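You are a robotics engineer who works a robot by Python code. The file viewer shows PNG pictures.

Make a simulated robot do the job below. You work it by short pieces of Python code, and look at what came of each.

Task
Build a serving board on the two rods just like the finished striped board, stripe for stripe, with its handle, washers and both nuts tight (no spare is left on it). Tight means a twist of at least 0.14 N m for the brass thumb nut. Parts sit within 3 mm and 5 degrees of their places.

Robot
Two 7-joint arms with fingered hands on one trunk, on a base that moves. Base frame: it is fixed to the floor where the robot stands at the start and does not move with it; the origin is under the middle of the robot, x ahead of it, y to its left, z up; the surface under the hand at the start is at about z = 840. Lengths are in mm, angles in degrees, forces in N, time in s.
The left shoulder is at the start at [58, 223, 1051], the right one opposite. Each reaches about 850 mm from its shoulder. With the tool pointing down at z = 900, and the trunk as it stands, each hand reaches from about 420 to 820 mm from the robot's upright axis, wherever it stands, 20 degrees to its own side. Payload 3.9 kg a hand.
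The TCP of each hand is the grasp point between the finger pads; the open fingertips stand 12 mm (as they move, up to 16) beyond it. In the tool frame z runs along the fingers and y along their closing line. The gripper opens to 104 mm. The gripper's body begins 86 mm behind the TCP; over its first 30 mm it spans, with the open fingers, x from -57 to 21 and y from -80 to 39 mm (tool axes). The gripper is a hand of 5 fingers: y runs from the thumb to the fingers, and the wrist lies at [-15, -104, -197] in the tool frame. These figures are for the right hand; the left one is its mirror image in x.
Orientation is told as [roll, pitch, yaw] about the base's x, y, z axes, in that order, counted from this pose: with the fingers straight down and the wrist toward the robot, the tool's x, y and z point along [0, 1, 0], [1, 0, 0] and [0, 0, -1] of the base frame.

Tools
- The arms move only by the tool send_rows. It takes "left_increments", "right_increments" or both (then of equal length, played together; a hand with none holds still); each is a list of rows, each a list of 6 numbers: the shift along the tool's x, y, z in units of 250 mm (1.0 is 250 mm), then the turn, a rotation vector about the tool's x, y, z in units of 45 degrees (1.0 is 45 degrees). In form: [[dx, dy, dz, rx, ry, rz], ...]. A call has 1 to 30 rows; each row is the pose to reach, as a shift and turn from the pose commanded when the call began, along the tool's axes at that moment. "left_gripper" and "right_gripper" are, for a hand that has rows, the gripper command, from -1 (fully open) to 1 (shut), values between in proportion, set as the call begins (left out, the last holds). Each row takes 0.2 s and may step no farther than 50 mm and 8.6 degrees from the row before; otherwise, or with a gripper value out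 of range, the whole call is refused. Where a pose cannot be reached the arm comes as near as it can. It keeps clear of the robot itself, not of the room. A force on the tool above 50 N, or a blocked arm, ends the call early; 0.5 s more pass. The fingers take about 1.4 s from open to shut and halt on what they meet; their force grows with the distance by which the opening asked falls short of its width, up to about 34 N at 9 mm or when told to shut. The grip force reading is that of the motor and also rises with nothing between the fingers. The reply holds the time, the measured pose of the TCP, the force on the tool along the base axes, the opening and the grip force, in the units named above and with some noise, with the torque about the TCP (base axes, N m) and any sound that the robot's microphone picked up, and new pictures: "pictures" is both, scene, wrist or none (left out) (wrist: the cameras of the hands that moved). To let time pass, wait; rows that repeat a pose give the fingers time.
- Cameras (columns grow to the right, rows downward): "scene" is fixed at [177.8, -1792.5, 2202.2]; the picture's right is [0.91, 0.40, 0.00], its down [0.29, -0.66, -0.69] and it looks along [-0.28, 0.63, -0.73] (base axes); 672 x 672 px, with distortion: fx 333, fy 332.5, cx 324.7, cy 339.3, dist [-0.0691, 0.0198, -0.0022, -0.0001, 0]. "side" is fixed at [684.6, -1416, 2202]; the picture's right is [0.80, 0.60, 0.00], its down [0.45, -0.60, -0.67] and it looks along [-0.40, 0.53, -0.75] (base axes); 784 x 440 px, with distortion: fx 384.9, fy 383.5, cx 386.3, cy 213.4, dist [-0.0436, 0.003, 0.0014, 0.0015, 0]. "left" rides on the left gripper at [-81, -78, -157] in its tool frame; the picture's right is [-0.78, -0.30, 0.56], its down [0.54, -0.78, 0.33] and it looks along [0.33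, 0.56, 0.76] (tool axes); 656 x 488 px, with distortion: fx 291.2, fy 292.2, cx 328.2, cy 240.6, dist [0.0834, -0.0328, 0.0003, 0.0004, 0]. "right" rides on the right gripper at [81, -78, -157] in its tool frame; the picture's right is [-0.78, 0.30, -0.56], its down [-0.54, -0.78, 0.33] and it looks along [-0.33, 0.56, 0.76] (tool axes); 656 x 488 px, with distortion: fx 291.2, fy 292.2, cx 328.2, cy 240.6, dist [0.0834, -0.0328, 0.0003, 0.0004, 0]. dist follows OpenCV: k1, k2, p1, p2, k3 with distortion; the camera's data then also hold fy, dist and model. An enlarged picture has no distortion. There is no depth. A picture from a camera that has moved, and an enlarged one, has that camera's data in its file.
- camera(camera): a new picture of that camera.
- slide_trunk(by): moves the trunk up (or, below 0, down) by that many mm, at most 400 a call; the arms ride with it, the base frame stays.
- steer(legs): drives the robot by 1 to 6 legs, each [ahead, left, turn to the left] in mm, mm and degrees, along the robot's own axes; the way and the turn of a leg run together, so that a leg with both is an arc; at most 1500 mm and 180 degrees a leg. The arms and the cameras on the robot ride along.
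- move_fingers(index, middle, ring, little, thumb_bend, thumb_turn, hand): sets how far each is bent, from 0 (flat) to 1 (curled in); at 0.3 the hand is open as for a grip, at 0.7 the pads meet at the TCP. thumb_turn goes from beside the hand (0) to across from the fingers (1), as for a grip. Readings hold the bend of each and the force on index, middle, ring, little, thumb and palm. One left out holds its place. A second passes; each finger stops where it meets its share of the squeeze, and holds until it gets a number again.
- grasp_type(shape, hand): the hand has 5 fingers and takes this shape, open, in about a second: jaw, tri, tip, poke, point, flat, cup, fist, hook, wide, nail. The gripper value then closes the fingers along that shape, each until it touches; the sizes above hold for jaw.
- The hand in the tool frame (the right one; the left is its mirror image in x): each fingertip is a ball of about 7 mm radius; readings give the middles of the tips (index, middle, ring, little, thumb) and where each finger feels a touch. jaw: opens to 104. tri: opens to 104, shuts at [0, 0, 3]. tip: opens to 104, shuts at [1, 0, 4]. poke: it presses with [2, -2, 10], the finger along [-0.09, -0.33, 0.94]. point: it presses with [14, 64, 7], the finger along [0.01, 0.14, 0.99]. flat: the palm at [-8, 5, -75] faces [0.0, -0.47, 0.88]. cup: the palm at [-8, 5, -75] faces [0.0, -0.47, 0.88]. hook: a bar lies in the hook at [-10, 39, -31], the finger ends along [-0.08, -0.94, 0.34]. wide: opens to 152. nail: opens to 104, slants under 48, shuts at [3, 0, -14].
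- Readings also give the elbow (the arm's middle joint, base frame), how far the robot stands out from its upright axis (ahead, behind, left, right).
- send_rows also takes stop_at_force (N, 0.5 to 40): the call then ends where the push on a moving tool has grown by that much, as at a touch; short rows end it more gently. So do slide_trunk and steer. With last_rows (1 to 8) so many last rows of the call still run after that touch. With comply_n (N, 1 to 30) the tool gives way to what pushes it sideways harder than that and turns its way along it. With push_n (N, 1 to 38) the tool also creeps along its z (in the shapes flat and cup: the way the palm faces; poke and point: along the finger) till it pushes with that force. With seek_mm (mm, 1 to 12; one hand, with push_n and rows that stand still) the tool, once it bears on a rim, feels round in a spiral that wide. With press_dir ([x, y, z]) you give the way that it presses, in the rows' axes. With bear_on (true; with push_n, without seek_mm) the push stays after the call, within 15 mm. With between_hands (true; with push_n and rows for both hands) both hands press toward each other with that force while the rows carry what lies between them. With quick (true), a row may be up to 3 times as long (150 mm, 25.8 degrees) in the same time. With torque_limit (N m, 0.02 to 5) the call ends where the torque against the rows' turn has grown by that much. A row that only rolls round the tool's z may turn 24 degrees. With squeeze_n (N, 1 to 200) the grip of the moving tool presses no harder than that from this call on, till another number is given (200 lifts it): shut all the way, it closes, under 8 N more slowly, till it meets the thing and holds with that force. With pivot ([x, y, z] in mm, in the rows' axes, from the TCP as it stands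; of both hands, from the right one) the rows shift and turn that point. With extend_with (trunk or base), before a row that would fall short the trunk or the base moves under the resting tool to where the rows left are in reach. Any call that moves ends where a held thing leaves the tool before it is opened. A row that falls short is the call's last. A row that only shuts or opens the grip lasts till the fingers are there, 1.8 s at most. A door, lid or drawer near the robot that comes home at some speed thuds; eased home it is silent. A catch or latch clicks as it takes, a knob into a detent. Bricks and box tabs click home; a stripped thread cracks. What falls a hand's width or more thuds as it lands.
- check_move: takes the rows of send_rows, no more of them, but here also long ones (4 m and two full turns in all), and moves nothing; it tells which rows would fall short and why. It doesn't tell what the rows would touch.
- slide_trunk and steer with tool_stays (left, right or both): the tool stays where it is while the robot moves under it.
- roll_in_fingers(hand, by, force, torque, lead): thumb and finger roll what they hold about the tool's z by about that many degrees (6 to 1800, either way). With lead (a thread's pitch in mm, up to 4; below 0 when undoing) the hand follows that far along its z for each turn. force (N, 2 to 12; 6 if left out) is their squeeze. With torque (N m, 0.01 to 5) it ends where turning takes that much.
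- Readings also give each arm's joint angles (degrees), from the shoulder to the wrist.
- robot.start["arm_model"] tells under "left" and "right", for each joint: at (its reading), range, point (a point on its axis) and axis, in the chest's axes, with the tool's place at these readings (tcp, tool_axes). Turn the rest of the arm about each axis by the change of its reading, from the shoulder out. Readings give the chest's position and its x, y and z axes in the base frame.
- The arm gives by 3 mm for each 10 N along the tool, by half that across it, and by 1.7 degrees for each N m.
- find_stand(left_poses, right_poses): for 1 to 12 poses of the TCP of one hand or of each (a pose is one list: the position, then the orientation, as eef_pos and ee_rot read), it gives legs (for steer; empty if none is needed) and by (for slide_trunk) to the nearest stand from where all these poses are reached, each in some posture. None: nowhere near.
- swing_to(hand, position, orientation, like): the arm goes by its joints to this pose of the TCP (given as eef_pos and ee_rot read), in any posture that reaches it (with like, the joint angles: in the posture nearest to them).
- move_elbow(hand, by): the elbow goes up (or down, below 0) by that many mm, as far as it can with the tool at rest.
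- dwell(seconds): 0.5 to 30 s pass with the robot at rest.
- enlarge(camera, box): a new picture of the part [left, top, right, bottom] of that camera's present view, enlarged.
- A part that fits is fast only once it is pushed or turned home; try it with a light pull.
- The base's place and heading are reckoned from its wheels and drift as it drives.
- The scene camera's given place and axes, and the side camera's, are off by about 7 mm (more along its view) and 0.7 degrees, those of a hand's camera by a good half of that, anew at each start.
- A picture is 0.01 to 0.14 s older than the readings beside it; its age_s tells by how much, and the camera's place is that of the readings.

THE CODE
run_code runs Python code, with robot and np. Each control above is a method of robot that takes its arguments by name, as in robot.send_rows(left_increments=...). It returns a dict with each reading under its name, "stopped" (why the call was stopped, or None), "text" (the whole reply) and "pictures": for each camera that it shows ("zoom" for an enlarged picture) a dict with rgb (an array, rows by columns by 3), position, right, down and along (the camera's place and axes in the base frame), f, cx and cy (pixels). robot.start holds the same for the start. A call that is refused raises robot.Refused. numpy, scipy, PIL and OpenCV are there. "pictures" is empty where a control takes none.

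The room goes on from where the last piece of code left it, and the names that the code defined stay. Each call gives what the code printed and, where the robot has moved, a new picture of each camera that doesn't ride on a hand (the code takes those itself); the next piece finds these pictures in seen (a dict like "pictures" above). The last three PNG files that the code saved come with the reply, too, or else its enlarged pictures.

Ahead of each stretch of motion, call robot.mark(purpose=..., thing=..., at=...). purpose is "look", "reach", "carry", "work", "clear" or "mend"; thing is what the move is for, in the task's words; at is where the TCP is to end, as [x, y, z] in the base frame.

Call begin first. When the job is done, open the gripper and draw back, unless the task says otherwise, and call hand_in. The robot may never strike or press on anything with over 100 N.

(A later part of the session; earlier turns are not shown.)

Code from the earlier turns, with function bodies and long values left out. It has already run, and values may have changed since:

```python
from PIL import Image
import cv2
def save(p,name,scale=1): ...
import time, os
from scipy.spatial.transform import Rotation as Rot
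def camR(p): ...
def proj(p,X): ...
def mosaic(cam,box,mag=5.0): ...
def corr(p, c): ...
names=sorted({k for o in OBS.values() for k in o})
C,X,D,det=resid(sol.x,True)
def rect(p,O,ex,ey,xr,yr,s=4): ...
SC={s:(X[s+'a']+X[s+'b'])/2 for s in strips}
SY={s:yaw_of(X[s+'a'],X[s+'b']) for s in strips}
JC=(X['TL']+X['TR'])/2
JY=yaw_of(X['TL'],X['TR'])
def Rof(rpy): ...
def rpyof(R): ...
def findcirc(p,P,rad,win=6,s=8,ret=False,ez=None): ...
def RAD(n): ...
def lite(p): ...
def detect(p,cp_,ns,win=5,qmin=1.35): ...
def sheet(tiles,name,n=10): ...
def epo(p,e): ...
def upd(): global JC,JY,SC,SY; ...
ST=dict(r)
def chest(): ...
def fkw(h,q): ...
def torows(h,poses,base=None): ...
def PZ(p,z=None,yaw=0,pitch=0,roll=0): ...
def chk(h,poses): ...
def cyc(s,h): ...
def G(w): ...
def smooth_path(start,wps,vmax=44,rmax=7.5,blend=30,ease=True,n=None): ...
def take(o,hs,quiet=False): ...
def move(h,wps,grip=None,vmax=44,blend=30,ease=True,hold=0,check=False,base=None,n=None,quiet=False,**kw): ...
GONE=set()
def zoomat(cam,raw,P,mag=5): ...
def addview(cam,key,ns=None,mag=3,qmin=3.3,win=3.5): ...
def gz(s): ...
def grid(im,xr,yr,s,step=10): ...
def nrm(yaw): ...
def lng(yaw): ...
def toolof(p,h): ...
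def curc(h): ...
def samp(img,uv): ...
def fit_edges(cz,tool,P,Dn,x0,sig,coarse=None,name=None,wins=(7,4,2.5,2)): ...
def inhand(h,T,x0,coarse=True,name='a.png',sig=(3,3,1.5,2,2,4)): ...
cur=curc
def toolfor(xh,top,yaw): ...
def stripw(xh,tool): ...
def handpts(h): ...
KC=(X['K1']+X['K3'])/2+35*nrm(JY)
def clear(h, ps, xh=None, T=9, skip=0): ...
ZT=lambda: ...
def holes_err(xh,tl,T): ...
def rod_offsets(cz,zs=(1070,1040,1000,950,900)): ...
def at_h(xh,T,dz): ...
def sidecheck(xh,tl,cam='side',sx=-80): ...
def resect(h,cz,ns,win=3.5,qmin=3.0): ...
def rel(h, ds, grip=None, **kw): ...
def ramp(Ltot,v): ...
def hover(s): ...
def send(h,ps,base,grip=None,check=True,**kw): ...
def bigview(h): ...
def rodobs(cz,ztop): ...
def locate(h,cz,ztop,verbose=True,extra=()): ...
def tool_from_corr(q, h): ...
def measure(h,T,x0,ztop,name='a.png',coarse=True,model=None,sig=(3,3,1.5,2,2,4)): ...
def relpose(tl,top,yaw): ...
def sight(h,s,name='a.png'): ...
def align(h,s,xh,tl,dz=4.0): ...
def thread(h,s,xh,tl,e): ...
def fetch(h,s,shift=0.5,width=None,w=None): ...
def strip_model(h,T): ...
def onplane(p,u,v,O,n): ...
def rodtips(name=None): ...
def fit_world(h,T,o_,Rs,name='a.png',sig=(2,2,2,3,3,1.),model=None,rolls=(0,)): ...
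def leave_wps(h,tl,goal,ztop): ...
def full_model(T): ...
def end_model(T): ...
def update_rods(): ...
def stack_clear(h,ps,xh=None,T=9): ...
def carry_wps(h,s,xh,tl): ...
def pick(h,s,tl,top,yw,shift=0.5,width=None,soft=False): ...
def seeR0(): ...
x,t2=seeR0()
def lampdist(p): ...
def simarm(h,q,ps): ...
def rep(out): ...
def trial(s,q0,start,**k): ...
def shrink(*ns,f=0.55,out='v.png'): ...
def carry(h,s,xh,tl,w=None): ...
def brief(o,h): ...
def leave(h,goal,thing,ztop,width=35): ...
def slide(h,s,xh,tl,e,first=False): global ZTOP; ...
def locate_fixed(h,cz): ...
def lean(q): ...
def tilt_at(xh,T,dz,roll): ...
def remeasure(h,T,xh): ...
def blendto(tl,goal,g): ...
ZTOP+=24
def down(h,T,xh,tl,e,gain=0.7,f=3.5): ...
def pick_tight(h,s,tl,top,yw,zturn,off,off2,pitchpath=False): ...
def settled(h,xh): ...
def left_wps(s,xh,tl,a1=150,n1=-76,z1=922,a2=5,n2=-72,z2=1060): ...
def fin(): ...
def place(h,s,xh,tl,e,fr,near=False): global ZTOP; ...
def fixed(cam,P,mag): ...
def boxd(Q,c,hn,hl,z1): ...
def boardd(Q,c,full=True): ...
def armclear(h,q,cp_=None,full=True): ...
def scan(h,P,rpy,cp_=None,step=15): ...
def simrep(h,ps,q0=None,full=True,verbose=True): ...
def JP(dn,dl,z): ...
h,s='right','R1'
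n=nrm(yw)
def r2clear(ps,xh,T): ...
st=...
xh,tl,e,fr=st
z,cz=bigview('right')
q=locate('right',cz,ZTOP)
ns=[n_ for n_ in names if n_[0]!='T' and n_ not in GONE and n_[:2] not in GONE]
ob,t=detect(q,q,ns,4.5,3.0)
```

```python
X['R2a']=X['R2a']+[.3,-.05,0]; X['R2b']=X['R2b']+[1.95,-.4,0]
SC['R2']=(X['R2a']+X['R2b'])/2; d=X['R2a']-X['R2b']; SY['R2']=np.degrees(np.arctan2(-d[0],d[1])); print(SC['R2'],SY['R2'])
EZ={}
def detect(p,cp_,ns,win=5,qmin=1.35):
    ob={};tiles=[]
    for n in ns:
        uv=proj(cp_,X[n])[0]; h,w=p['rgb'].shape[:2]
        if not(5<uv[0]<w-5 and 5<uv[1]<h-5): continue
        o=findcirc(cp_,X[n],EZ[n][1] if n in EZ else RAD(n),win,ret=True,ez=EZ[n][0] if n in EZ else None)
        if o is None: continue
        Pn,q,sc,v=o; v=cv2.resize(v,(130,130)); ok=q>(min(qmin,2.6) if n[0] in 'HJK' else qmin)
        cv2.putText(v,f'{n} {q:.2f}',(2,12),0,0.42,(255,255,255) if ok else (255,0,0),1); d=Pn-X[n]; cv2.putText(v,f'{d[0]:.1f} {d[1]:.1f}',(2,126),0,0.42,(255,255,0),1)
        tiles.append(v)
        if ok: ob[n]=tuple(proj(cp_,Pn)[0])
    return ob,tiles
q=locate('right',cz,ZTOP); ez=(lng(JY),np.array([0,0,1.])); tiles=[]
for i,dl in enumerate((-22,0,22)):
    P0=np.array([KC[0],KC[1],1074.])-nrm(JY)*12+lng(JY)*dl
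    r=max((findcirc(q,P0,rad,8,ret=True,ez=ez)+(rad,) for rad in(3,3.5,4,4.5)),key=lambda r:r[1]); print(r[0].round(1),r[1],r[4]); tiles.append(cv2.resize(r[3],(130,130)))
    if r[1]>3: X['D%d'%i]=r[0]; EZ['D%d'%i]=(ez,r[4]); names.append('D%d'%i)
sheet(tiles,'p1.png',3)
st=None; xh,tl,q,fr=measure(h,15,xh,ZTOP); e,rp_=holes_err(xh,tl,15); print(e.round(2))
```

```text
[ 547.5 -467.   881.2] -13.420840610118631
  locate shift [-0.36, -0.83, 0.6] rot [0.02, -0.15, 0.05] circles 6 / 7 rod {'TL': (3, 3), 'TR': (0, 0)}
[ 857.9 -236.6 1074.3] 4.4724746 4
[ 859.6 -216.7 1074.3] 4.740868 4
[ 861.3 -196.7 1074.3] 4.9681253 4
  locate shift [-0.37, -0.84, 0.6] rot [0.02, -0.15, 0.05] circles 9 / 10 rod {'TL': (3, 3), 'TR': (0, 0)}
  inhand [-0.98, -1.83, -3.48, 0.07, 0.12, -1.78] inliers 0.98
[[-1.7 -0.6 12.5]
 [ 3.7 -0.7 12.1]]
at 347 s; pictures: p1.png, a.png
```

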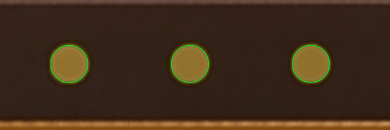

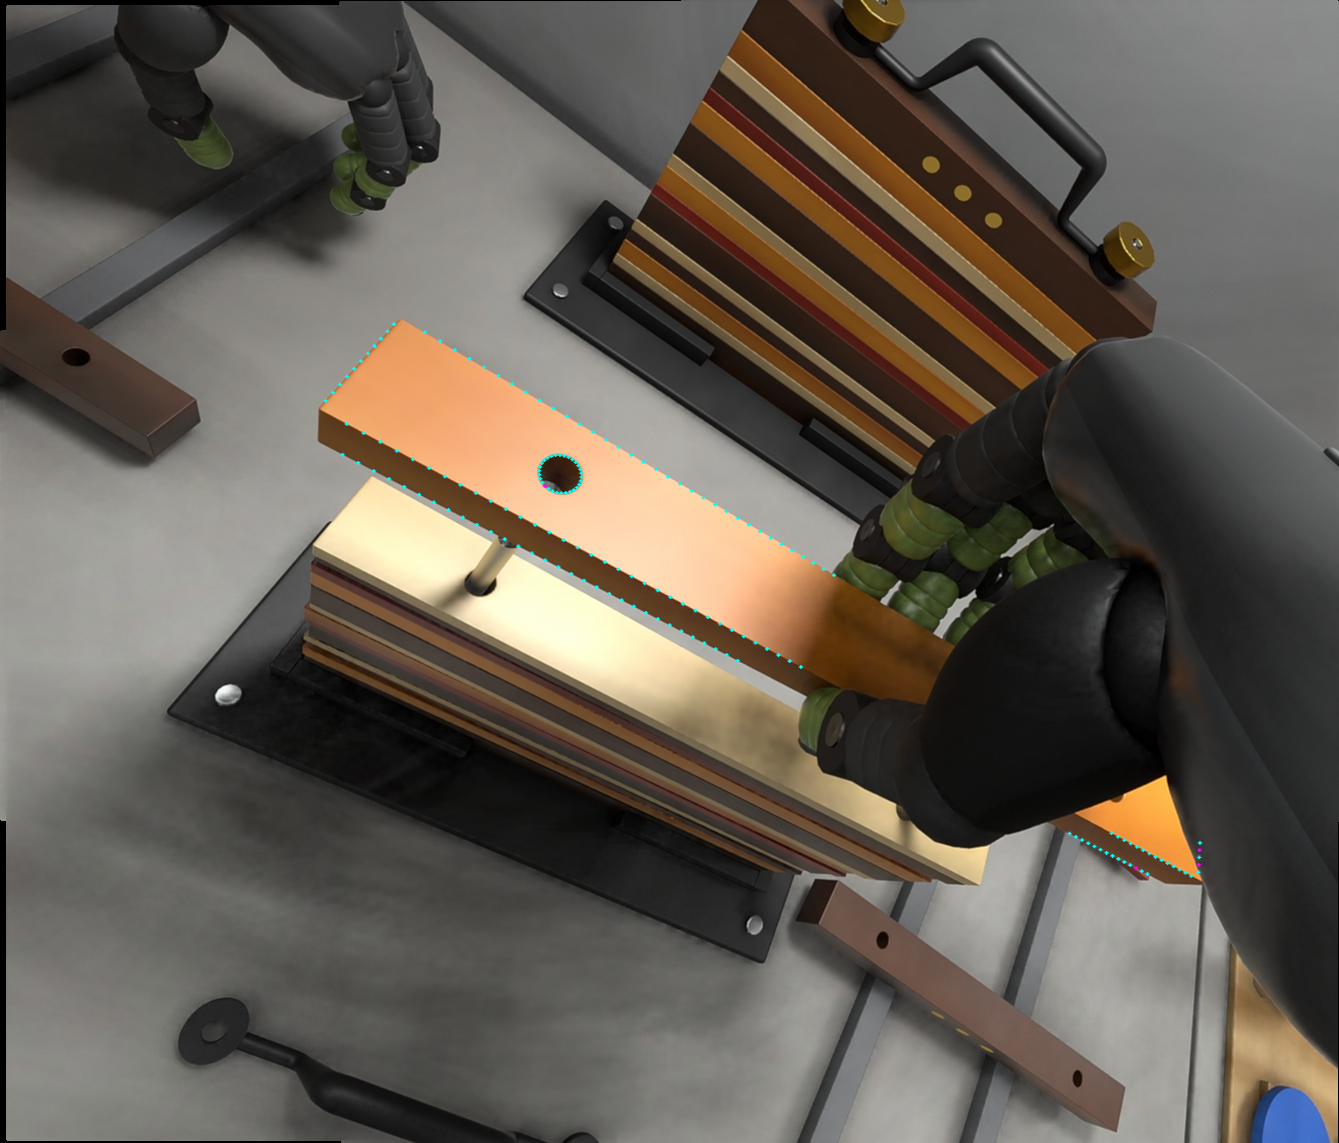

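```python
os.remove('p1.png')
try:
    place(h,s,xh,tl,e,fr)
finally: fin()
```

```text
r t=347.9 pos=[605.8, -193.4, 1123.7] F=[0.2, 0.0, -0.7] w=11.9 ff=[11.5, 3.9, 3.1, 0.0, 18.5] el=[493, -496, 1369] 
  locate shift [-1.49, -1.06, -0.55] rot [0.02, -0.07, 0.11] circles 8 / 10 rod {'TL': (3, 3), 'TR': (0, 0)}
  inhand [-0.98, -1.87, -3.59, 0.06, 0.07, -1.77] inliers 0.98
  holes [[0.05, -0.08, 4.84], [-0.13, -0.23, 4.76]] [0.02, -0.22, -4.97]
r t=349.5 pos=[605.8, -195.3, 1102.2] F=[-0.2, -0.1, -0.4] w=11.9 ff=[11.5, 4.0, 3.0, 0.1, 18.6] el=[500, -493, 1355] 
  locate shift [-0.74, -0.67, -0.42] rot [-0.03, -0.17, -0.01] circles 8 / 11 rod {'TL': (2, 2), 'TR': (0, 0)}
  inhand [-0.85, -1.96, -3.91, 0.01, -0.32, -1.7] inliers 0.95
  holes [[0.12, -0.99, -17.77], [-0.2, -1.13, -16.52]] [-0.46, 0.26, -5.02]
r t=351.3 pos=[607.0, -193.3, 1089.0] F=[0.1, 0.2, -1.2] w=11.0 ff=[12.3, 2.7, 4.2, 0.0, 19.3] el=[501, -492, 1346] stopped in row 4 (right hand): the force on the tool changed
  locate shift [-0.03, -1.79, 0.06] rot [-0.02, -0.06, 0.04] circles 7 / 11 rod {'TL': (0, 0), 'TR': (0, 0)}
  inhand [-1.1, -2.4, -4.6, 0.9, 2.6, -2.2] 0.94 holes [[-0.71, 0.07, -26.28], [0.18, 0.08, -33.53]] [2.6, 0.7, -4.6]
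  gap [37.  29.8]
r t=353.0 pos=[605.9, -192.6, 1093.4] F=[0.3, -0.8, -0.2] w=10.9 ff=[14.1, 3.2, 2.7, 0.0, 19.5] el=[503, -485, 1353] 
  locate shift [-0.26, -0.96, -1.09] rot [-0.04, -0.09, -0.0] circles 7 / 10 rod {'TL': (0, 0), 'TR': (0, 0)}
  inhand [-0.4, -2.6, -4.7, 0.8, 2.5, -3.0] 0.94 holes [[-1.49, 1.29, -23.73], [0.5, 1.17, -25.85]] [0.7, -0.2, -4.2]
r t=356.1 pos=[606.1, -191.9, 1055.0] F=[0.2, 0.7, -1.0] w=11.9 ff=[14.0, 3.5, 1.8, 0.0, 18.9] el=[510, -481, 1332] stopped in row 7 (right hand): the force on the tool changed
  locate shift [-1.13, -1.38, -0.32] rot [-0.02, -0.13, 0.03] circles 8 / 9 rod {'TL': (2, 3), 'TR': (1, 1)}
  inhand [-0.8, -3.1, -6.4, 2.1, 2.5, -2.5] 0.79 holes [[-1.26, 0.9, -61.67], [-1.83, 0.75, -61.82]] [0.0, 1.4, -5.1]
  gap [1.6 1.5]
ZTOP 1061.3
at 356 s; pictures: scene, side, v.png
```

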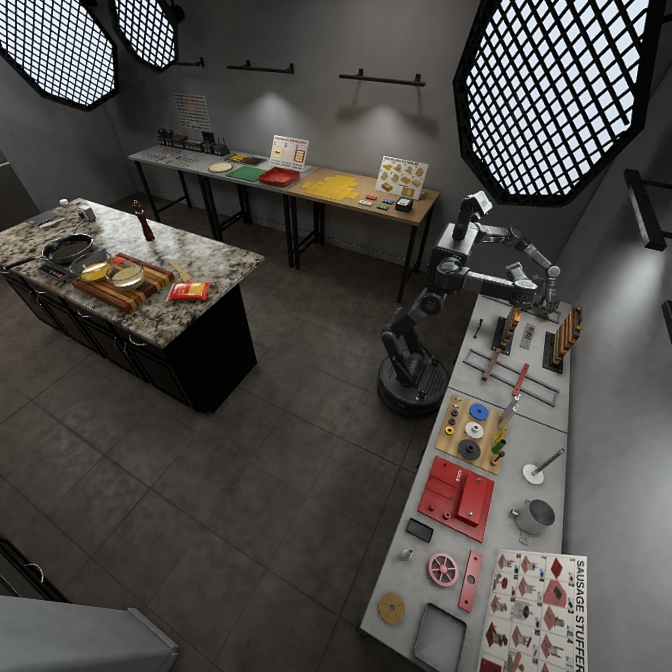

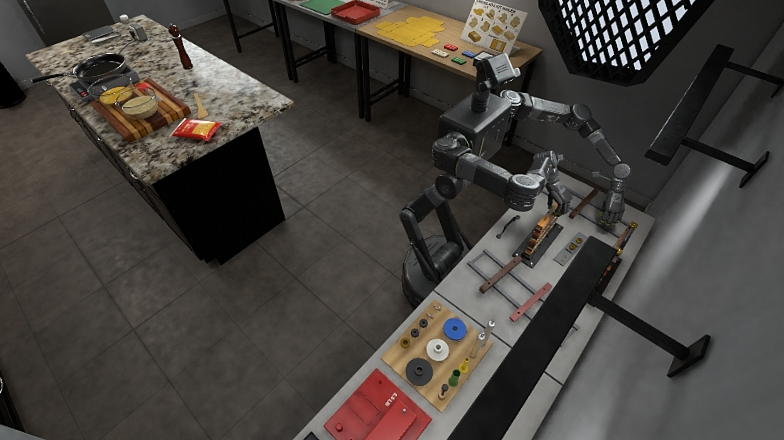

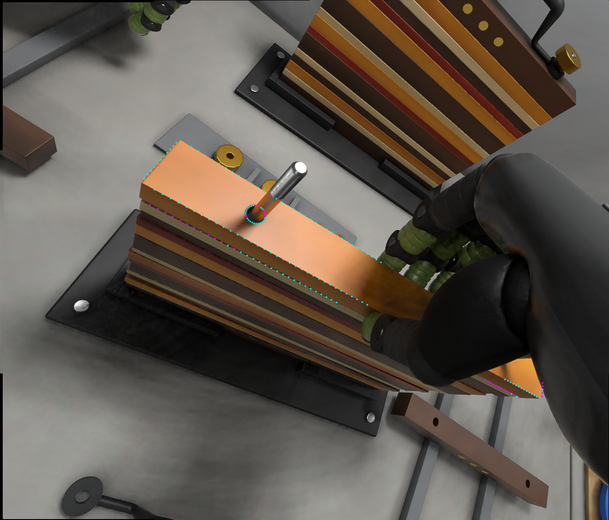

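```python
try:
    cp=np.array(ST['chest position'],float)
    tl=cur('right'); a=tl[0].copy(); a[2]=ZTOP+23; goal=PZ(SC['R2'],912,SY['R2'])
    w=[(a,tl[1]),(JP(-84,0,a[2]+2),Rof([0,0,JY])),(JP(-84,-150,985),Rof([0,0,JY-4])),goal]
    ps=smooth_path(tl,w,blend=28); print(len(ps),clear('right',[tl]+ps),stack_clear('right',ps[1:])); simrep('right',[tl]+ps,full=False)
    assert stack_clear('right',ps[1:])>12
    robot.mark(purpose='clear',thing='orange strip',at=goal[0].round(1).tolist())
    send('right',[tl]+ps,tl,grip=G(36)); update_rods()
    h,s='right','R2'
    tl,top,yw,fr=sight(h,s)
    zs=fixed('side',[JC[0],JC[1],1050],7); save(zs,'b.png')
finally: fin()
```

```text
12 [25.0, 1000000000.0, 205.0] 16
  sim {'fore': 75, 'cam': 80, 'ref': 281, 'lamp': 385, 'err': 0.0, 'jm': 2, 'q': [92.0, 59.0, -133.0, 129.0, 20.0, -63.0, 107.0], 'el': [348.0, -694.0, 1274.0]}
r t=360.8 pos=[548.5, -467.9, 912.3] F=[-0.1, -0.8, -0.1] w=34.6 ff=[0.1, 0.0, 0.0, 0.0, 0.0] el=[337, -704, 1252] 
  rods [('TL', [-0.3, -0.6]), ('TR', [-0.4, -0.8]), ('TR', [-0.4, -1.0])] [601.75, -195.02, 1109.6] -4.91
  strip seen off by [1.42, -0.12, 1.27] 0.15 inliers 0.94
at 361 s; pictures: scene, side, v.png
```

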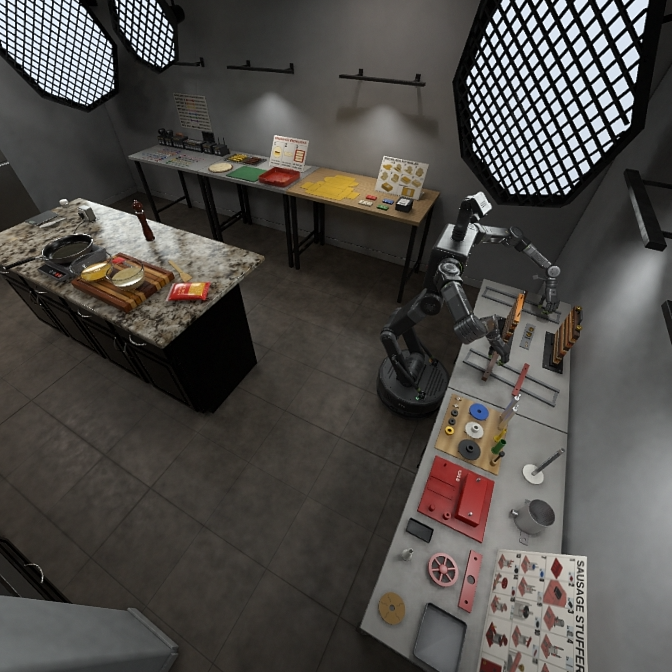

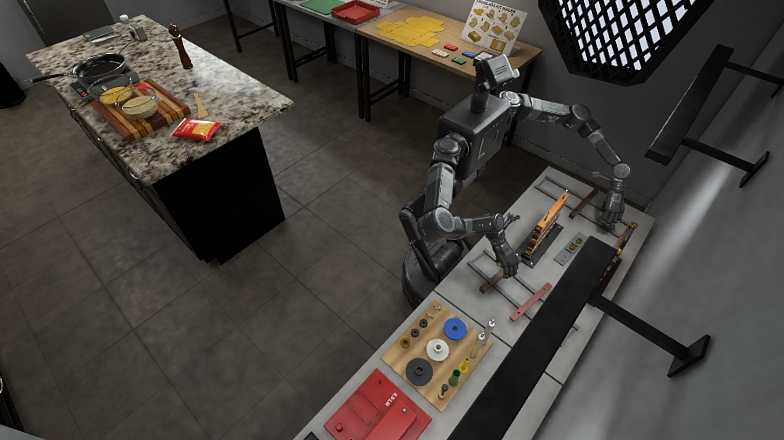

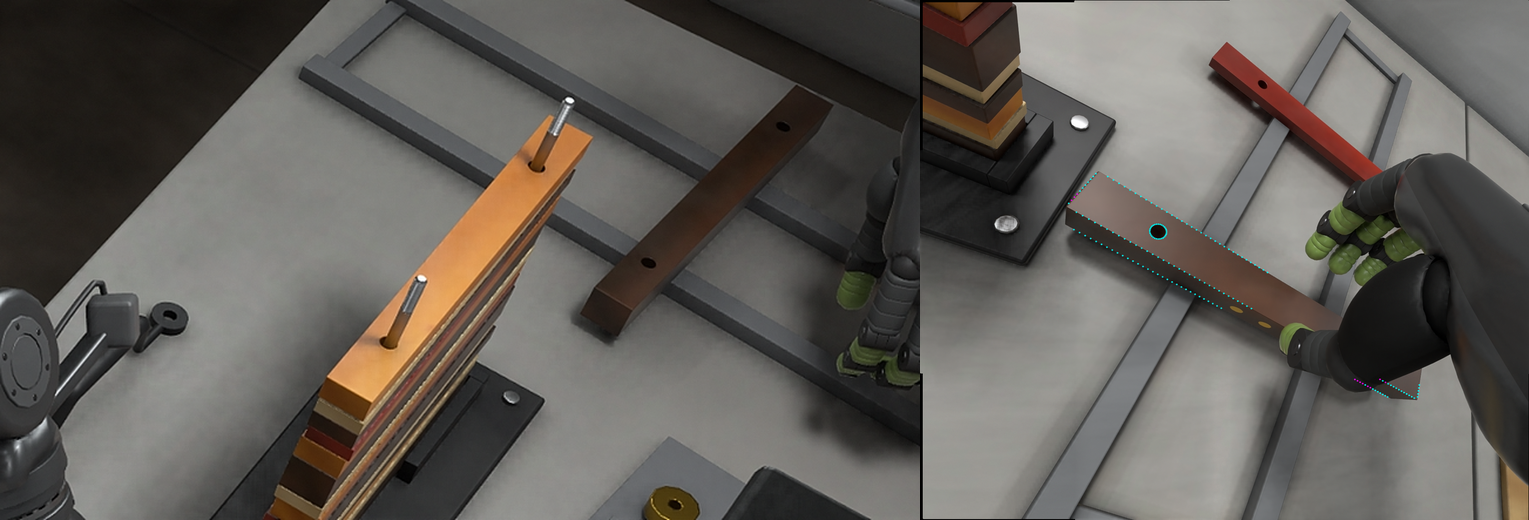

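```python
try:
    xh,tl=pick(h,s,tl,top,yw,0,None); assert 13<ST['right_gripper_width']<25
    xs=settled(h,xh); xs[5]=xh[5]*.75
    st=carry(h,s,xs,tl)
finally: fin()
```

```text
r t=362.9 pos=[550.4, -465.7, 871.3] F=[0.1, 0.3, 0.1] w=34.6 ff=[0.0, 0.0, 0.0, 0.0, 0.0] el=[347, -694, 1232] 
  before closing [0.2, 0.3, -7.6, 0.1, 0.1, -0.1] 0.96
r t=364.4 pos=[550.2, -465.2, 871.1] F=[-0.7, 0.4, 1.0] w=16.3 ff=[10.2, 4.8, 2.3, 0.0, 16.9] el=[348, -696, 1232] 
  tips [[6.1, 16.8, 4.3], [-11.0, 15.5, 4.2], [-27.6, 14.9, 1.5], [-42.7, 12.2, -12.6], [1.0, -16.7, 3.5]]
inhand right [ 0.7  1.5 -8.3  1.   0.   4. ] inliers 0.97
rows 14 clear [32.0, 10.0, 216.0] 15
r t=368.6 pos=[603.2, -197.4, 1139.1] F=[-0.1, -0.1, -0.5] w=15.3 ff=[9.9, 4.8, 2.8, 0.1, 17.5] el=[481, -505, 1395] 
  locate shift [-0.34, -0.68, -0.24] rot [-0.01, -0.12, 0.04] circles 6 / 9 rod {'TL': (1, 1), 'TR': (0, 0)}
  inhand [0.46, 1.44, -8.32, 0.55, 0.01, 3.27] inliers 0.98
  holes [[1.72, -3.38, 13.44], [-0.35, -3.52, 13.76]] [-0.13, -0.56, -5.65]
at 369 s; pictures: scene, side, v.png
```

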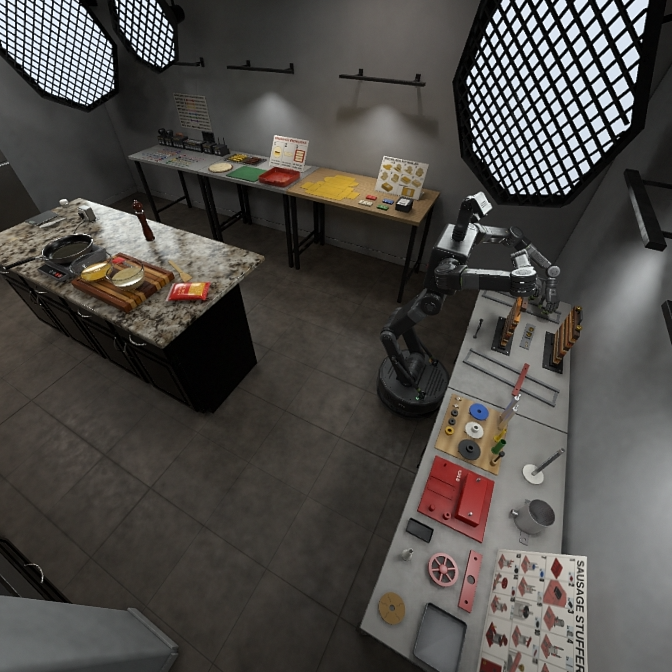

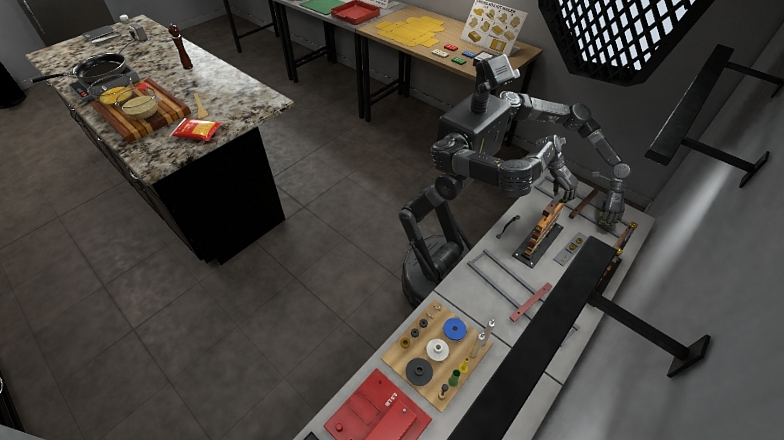

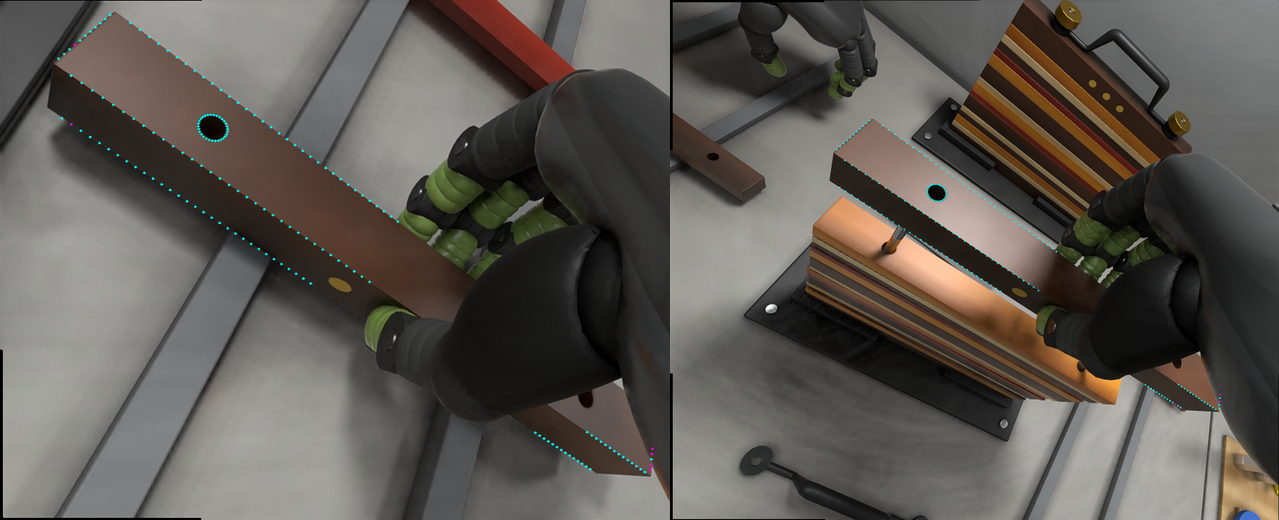

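```python
try:
    place(h,s,*st)
finally: fin()
```

```text
r t=369.3 pos=[602.3, -191.9, 1130.9] F=[-0.2, -0.1, -1.2] w=15.3 ff=[9.9, 4.7, 2.9, 0.2, 17.5] el=[482, -506, 1389] 
  locate shift [-1.88, 0.31, 0.56] rot [0.02, -0.06, 0.05] circles 6 / 7 rod {'TL': (1, 1), 'TR': (0, 0)}
  inhand [0.47, 1.43, -8.3, 0.52, -0.0, 3.28] inliers 0.99
  holes [[-1.29, 0.87, 4.0], [-0.45, 0.72, 3.93]] [0.01, 0.02, -4.61]
r t=370.9 pos=[602.1, -194.4, 1108.9] F=[0.4, 0.2, -1.0] w=15.3 ff=[9.9, 4.6, 3.4, 0.1, 17.8] el=[489, -503, 1375] 
  locate shift [-0.68, -0.56, -0.53] rot [-0.01, 0.03, -0.01] circles 8 / 9 rod {'TL': (0, 0), 'TR': (0, 0)}
  inhand [0.52, 1.38, -8.16, 0.35, -0.37, 3.66] inliers 0.95
  holes [[-0.72, -0.03, -18.4], [-0.59, -0.18, -17.96]] [-0.17, -0.01, -4.86]
r t=373.8 pos=[602.8, -194.6, 1076.8] F=[0.0, -0.1, 1.4] w=15.3 ff=[10.1, 4.4, 3.4, 0.1, 18.0] el=[496, -497, 1360] stopped in row 8 (right hand): the force on the tool changed
  locate shift [-1.25, -0.26, 0.02] rot [0.01, -0.03, 0.1] circles 7 / 8 rod {'TL': (0, 0), 'TR': (0, 0)}
  inhand [0.5, 1.5, -8.0, 0.5, 0.1, 3.7] 0.87 holes [[0.79, 1.04, -49.68], [0.26, 0.89, -49.9]] [0.1, 0.0, -5.1]
  gap [-1.4 -1.6]
ZTOP 1087.3
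at 374 s; pictures: scene, side, v.png
```

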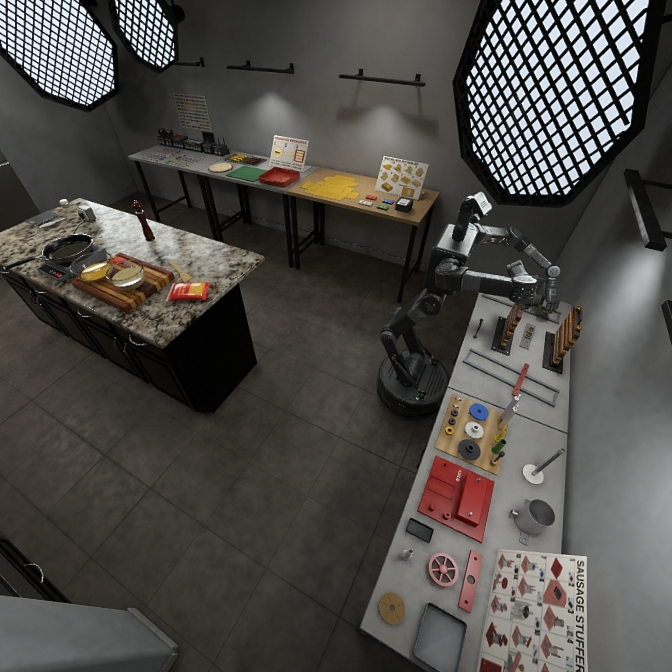

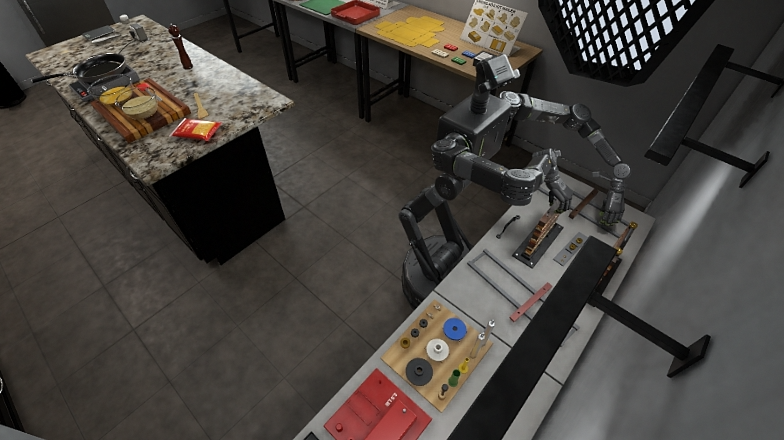

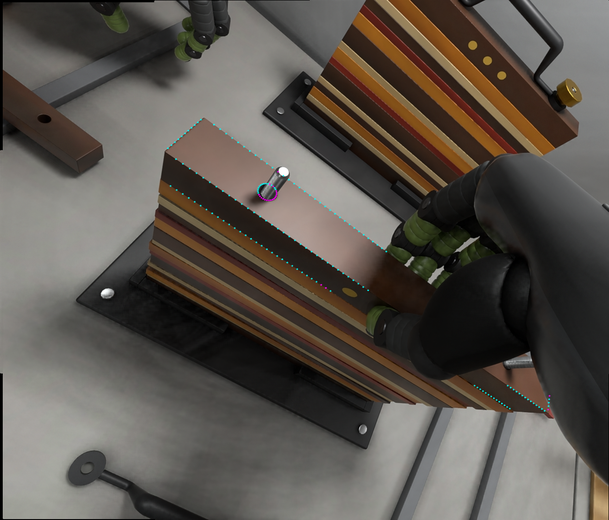

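```python
z=mosaic('right',[250,0,520,170],4.5); cz2=corr(z,C['right'])
zb,cz=bigview('right'); q=locate('right',cz,ZTOP)
def transfer(zz,cz,q):
    Rc=camR(q).T@camR(cz); o=dict(zz); o['position']=np.array(zz['position'])+q['position']-cz['position']
    for k in('right','down','along'): o[k]=Rc@np.array(zz[k])
    return o
zq=transfer(cz2,cz,q); O=np.array([KC[0],KC[1],0.])
im=rect(zq,O,-lng(JY),np.array([0,0,1.]),(-100,100),(1075,1145),6); Image.fromarray(grid(im,(-100,100),(1075,1145),6,10)).save('p1.png')
HC=(X['H1']+X['H2'])/2; d=X['H1']-X['H2']; HY=np.degrees(np.arctan2(-d[0],d[1])); print(HC,HY,np.linalg.norm(d))
zs=fixed('side',HC,7); save(zs,'p2.png')
```

```text
locate shift [-1.25, -0.26, 0.02] rot [0.01, -0.03, 0.1] circles 7 / 8 rod {'TL': (0, 0), 'TR': (0, 0)}
[ 457.7 -197.3  849.4] -7.473065997560763 159.99627619438195
at 374 s; pictures: p1.png, p2.png
```

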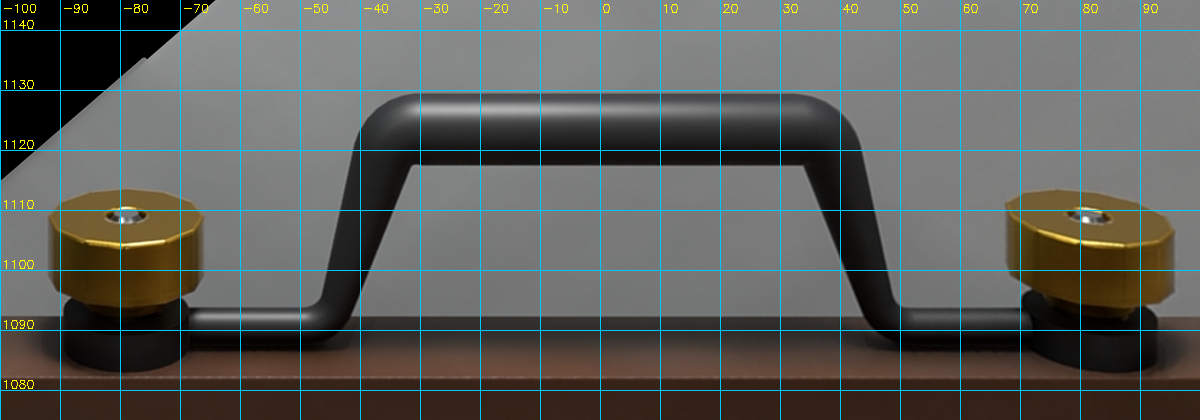

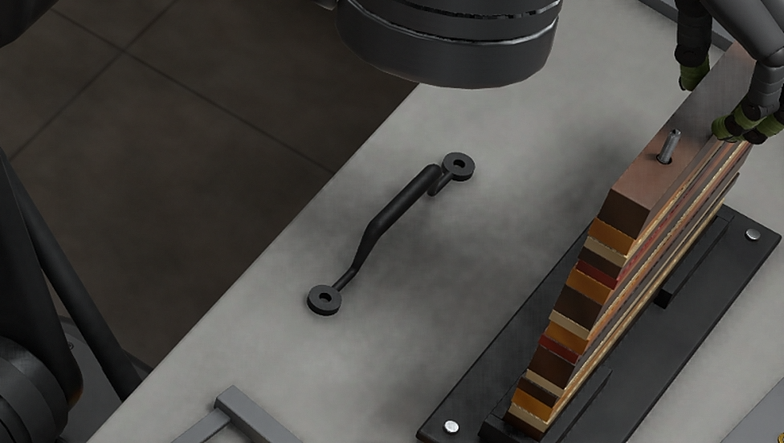

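```python
def handle_model(h,x):
    # silhouettes as seen from the hand camera, in the handle's frame (origin between the eye tops, z down)
    sg=1 if h=='right' else -1; Rh=Rot.from_rotvec(np.radians(x[3:])).as_matrix(); c=Rh.T@(np.array([81.*sg,-78,-157])-x[:3]); P=[];D=[]
    def cyl(a,b,r0,r1,m):
        a,b=np.array(a,float),np.array(b,float); u=(b-a)/np.linalg.norm(b-a)
        for t in np.linspace(0,1,m):
            p=a+(b-a)*t; r=r0+(r1-r0)*t; v=c-p; v-=u*(v@u); d=np.linalg.norm(v); v/=d; w=np.cross(u,v)
            for s_ in(1,-1): P.append(p+r*(v*r/d+s_*w*np.sqrt(1-(r/d)**2))); D.append(u)
    cyl([sg*15,0,-30.2],[sg*30,0,-30.2],5.5,5.5,8); cyl([sg*53,0,3],[sg*66,0,3],3,3,9)
    for r,m in((10.5,44),(4.0,28)):
        for a in np.arange(m)*2*np.pi/m:
            e=np.array([np.cos(a),np.sin(a),0]); p=np.array([sg*80.,0,0])+r*e; t=np.array([-e[1],e[0],0]); front=(c-p)@e>0
            if r>5 and e[0]*sg<-.85: continue
            if r>5 and front: P.append(p+[0,0,6]); D.append(t)
            else: P.append(p); D.append(t)
    return np.array(P),np.array(D)
try:
    cp=np.array(ST['chest position'],float)
    tl=cur('right'); a=tl[0].copy(); a[2]=ZTOP+23; goal=PZ(HC,912,HY)
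    w=[(a,tl[1]),(JP(-88,0,a[2]+2),Rof([0,0,JY])),PZ(HC,965,HY),goal]
    ps=smooth_path(tl,w,blend=28); print(len(ps),clear('right',[tl]+ps),stack_clear('right',ps[1:])); r=simrep('right',[tl]+ps,full=False)
    print(robot.check_move(right_increments=torows('right',ps,tl))['text'])
finally: fin()
```

```text
9 [26.0, 1000000000.0, 205.0] 16
  sim {'fore': 83, 'cam': 132, 'ref': 287, 'lamp': 392, 'err': 0.0, 'jm': 10, 'q': [89.0, -2.0, -127.0, 129.0, 41.0, -93.0, 145.0], 'el': [519.0, -406.0, 1255.0]}
every row is in reach
right fingertips at the last pose, as now bent (base frame): [[475.0, -191.0, 906.0], [473.0, -208.0, 906.0], [470.0, -224.0, 910.0], [465.0, -239.0, 922.0], [442.0, -192.0, 907.0]]
at 374 s; pictures: scene, side
```

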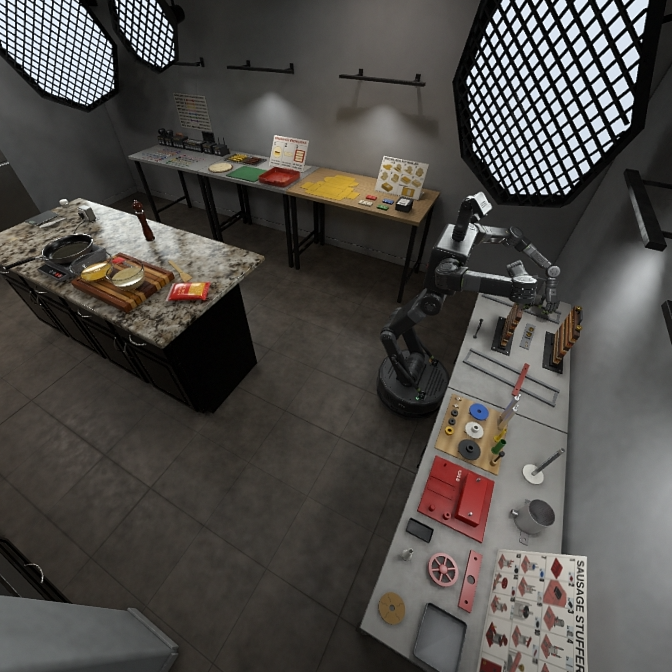

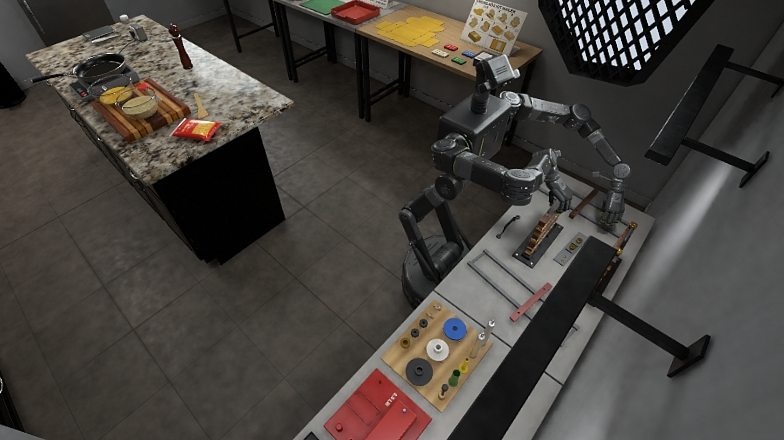

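```python
try:
    robot.mark(purpose='clear',thing='dotted top strip',at=goal[0].round(1).tolist())
    send('right',[tl]+ps,tl,grip=G(33)); update_rods()
    h='right'; tl=cur(h); x0=relpose(tl,HC,HY); z,cz=bigview(h); P,Dn=handle_model(h,x0)
    x,fr=fit_edges(cz,tl,P,Dn,x0,np.array([2,2,1.2,.15,.15,2]),(np.arange(-3,3.1,1),np.arange(-4,4.1,.8),np.arange(-1,1.1,.5)),'p1.png')
    o,Rs=stripw(x,tl); print((o-HC).round(2),rpyof(Rs)[2]-HY,fr)
finally: fin()
```

```text
r t=377.5 pos=[458.1, -192.7, 908.2] F=[0.1, 0.1, 0.1] w=29.3 ff=[0.0, 0.0, 0.0, 0.1, 0.0] el=[514, -430, 1214] 
  rods [('TL', [-0.3, -0.6]), ('TR', [-0.4, -0.7])] [601.74, -194.86, 1109.6] -4.9
[ 2.2 -0.9 -0.9] 0.22496627555693127 0.9090909090909091
at 378 s; pictures: scene, side, p1.png
```

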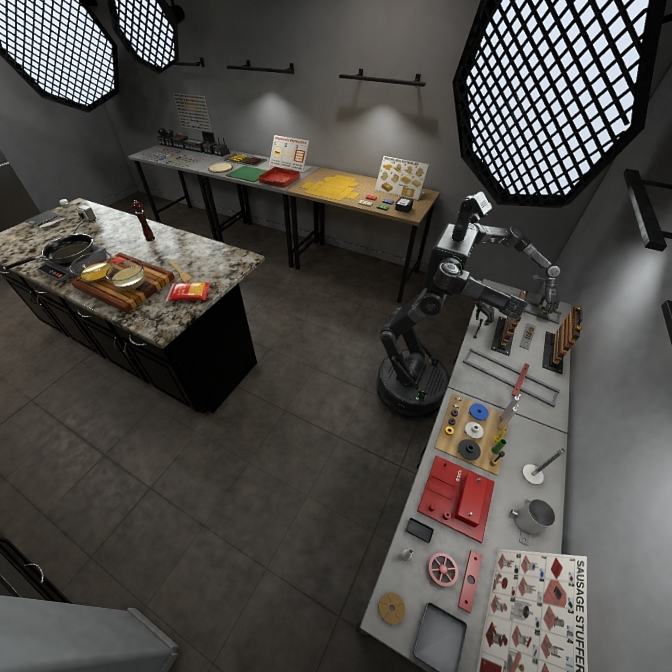

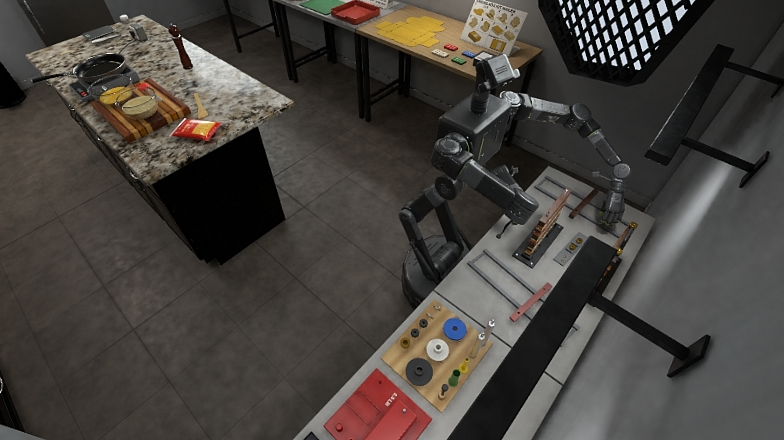

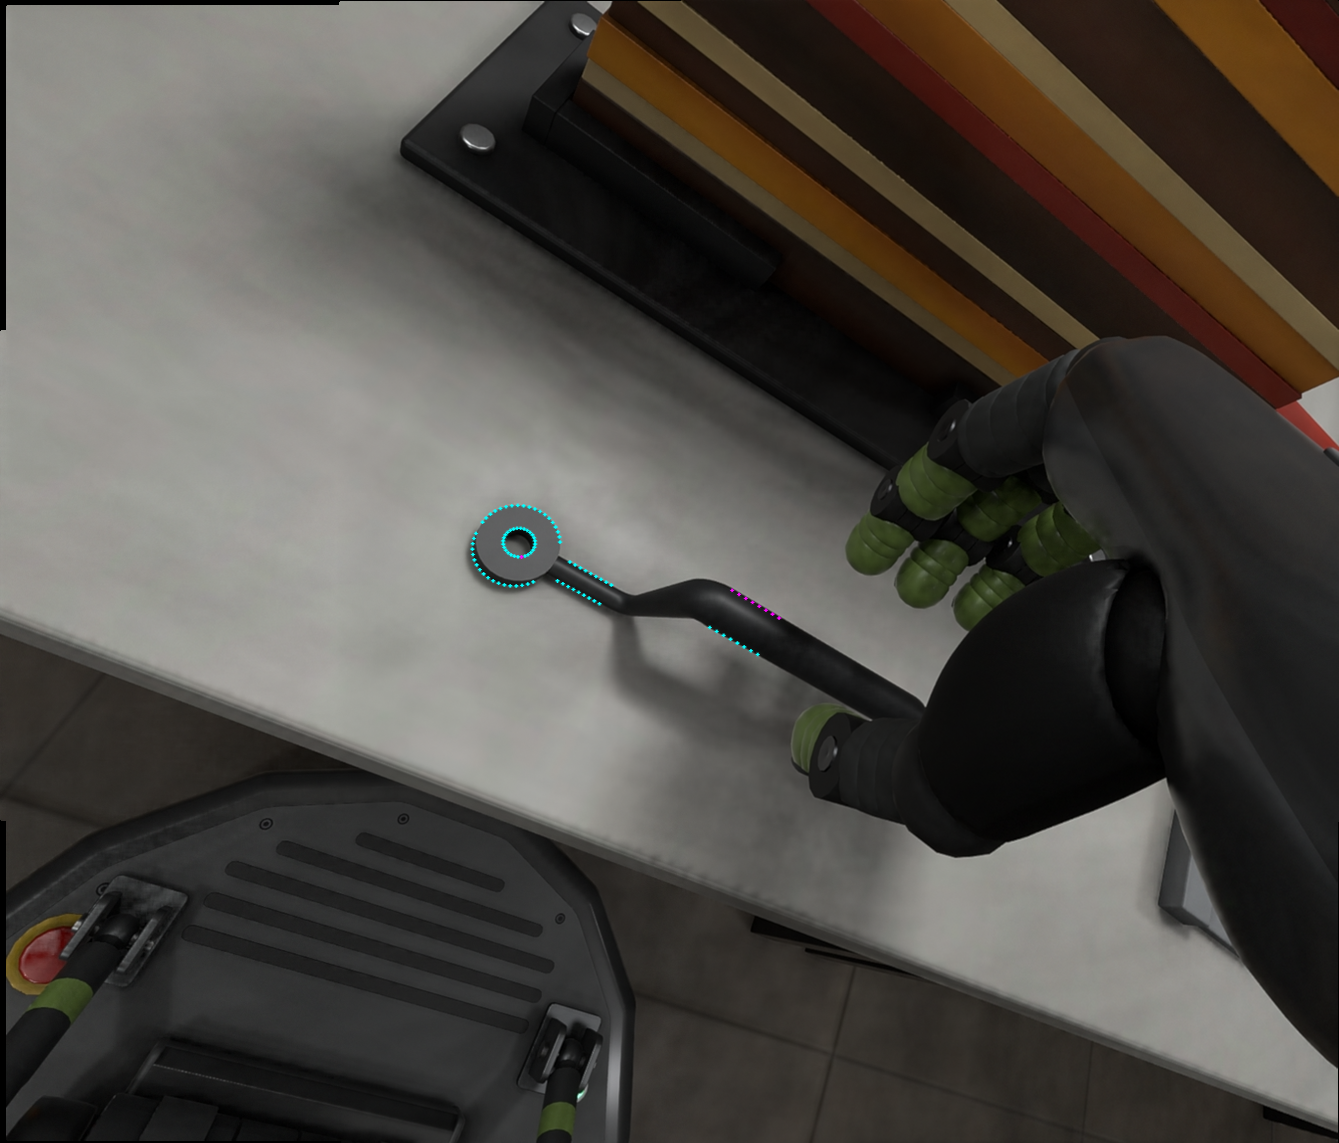

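```python
try:
    ho,hy=o.copy(),rpyof(Rs)[2]; zg=ho[2]+30.2+2.2
    robot.mark(purpose='reach',thing='handle',at=[round(ho[0],1),round(ho[1],1),round(zg,1)])
    o_=send(h,smooth_path(tl,[PZ(ho,zg+14,hy),PZ(ho,zg,hy)],vmax=14,blend=3),tl,grip=G(26)); assert not o_['stopped']
    t2=cur(h); x0=relpose(t2,ho,hy); z=mosaic(h,[110,150,460,420],2.7); P,Dn=handle_model(h,x0)
    x,fr=fit_edges(corr(z,C[h]),t2,P,Dn,x0,np.array([2,2,1.5,.2,.2,2]),(np.arange(-2,2.1,1),np.arange(-3,3.1,.75),np.arange(-1,1.1,.5)),'b.png'); print(x.round(1),fr); assert fr>.7
    dz=float(np.clip(x[2]-32.4,-2.5,2.5)); dx=float(np.clip(x[0],-2,2)); dy=float(np.clip(x[1]+.5,-2,2))
    take(robot.send_rows(right_increments=[[dx/250,dy/250,dz/250,0,0,0]]*4,right_gripper=1,squeeze_n=16),[h]); print(ST['right_fingertips'],ST['right_touch'])
    tl=cur(h); z=mosaic(h,[110,150,460,420],2.7); x0=np.array([0,-1,32.4,0,0,3.]); P,Dn=handle_model(h,x0)
    xh,fr=fit_edges(corr(z,C[h]),tl,P,Dn,x0,np.array([3,3,1.5,2,1,4]),(np.arange(-2,2.1,1),np.arange(-5,5.1,0.8),np.arange(-6,6.1,0.5)),'a.png'); print(xh.round(2),fr)
finally: fin()
```

```text
r t=379.0 pos=[459.7, -197.0, 882.8] F=[-0.2, -0.4, -0.3] w=27.5 ff=[0.1, 0.0, 0.1, 0.0, 0.1] el=[504, -443, 1183] 
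[ 1.8 -0.4 35.4 -0.1 -0.1 -0.2] 0.8888888888888888
r t=380.9 pos=[462.0, -195.5, 879.8] F=[-0.2, -0.5, 0.7] w=4.8 ff=[7.9, 5.7, 0.7, 0.0, 14.1] el=[504, -444, 1180] 
[[5.8, 7.8, 3.9], [-11.1, 7.4, 4.1], [-27.6, 6.3, -0.9], [-43.2, 4.0, -11.9], [1.1, -13.0, 3.0]] [[6.2, 4.0, 4.2], [-11.2, 2.1, 3.8], [-25.3, 0.0, 1.8], None, [0.0, -8.1, 3.6]]
[ 0.1 -0.5 32.  -0.9 -0.9  5. ] 0.8787878787878788
at 381 s; pictures: scene, side, v.png
```

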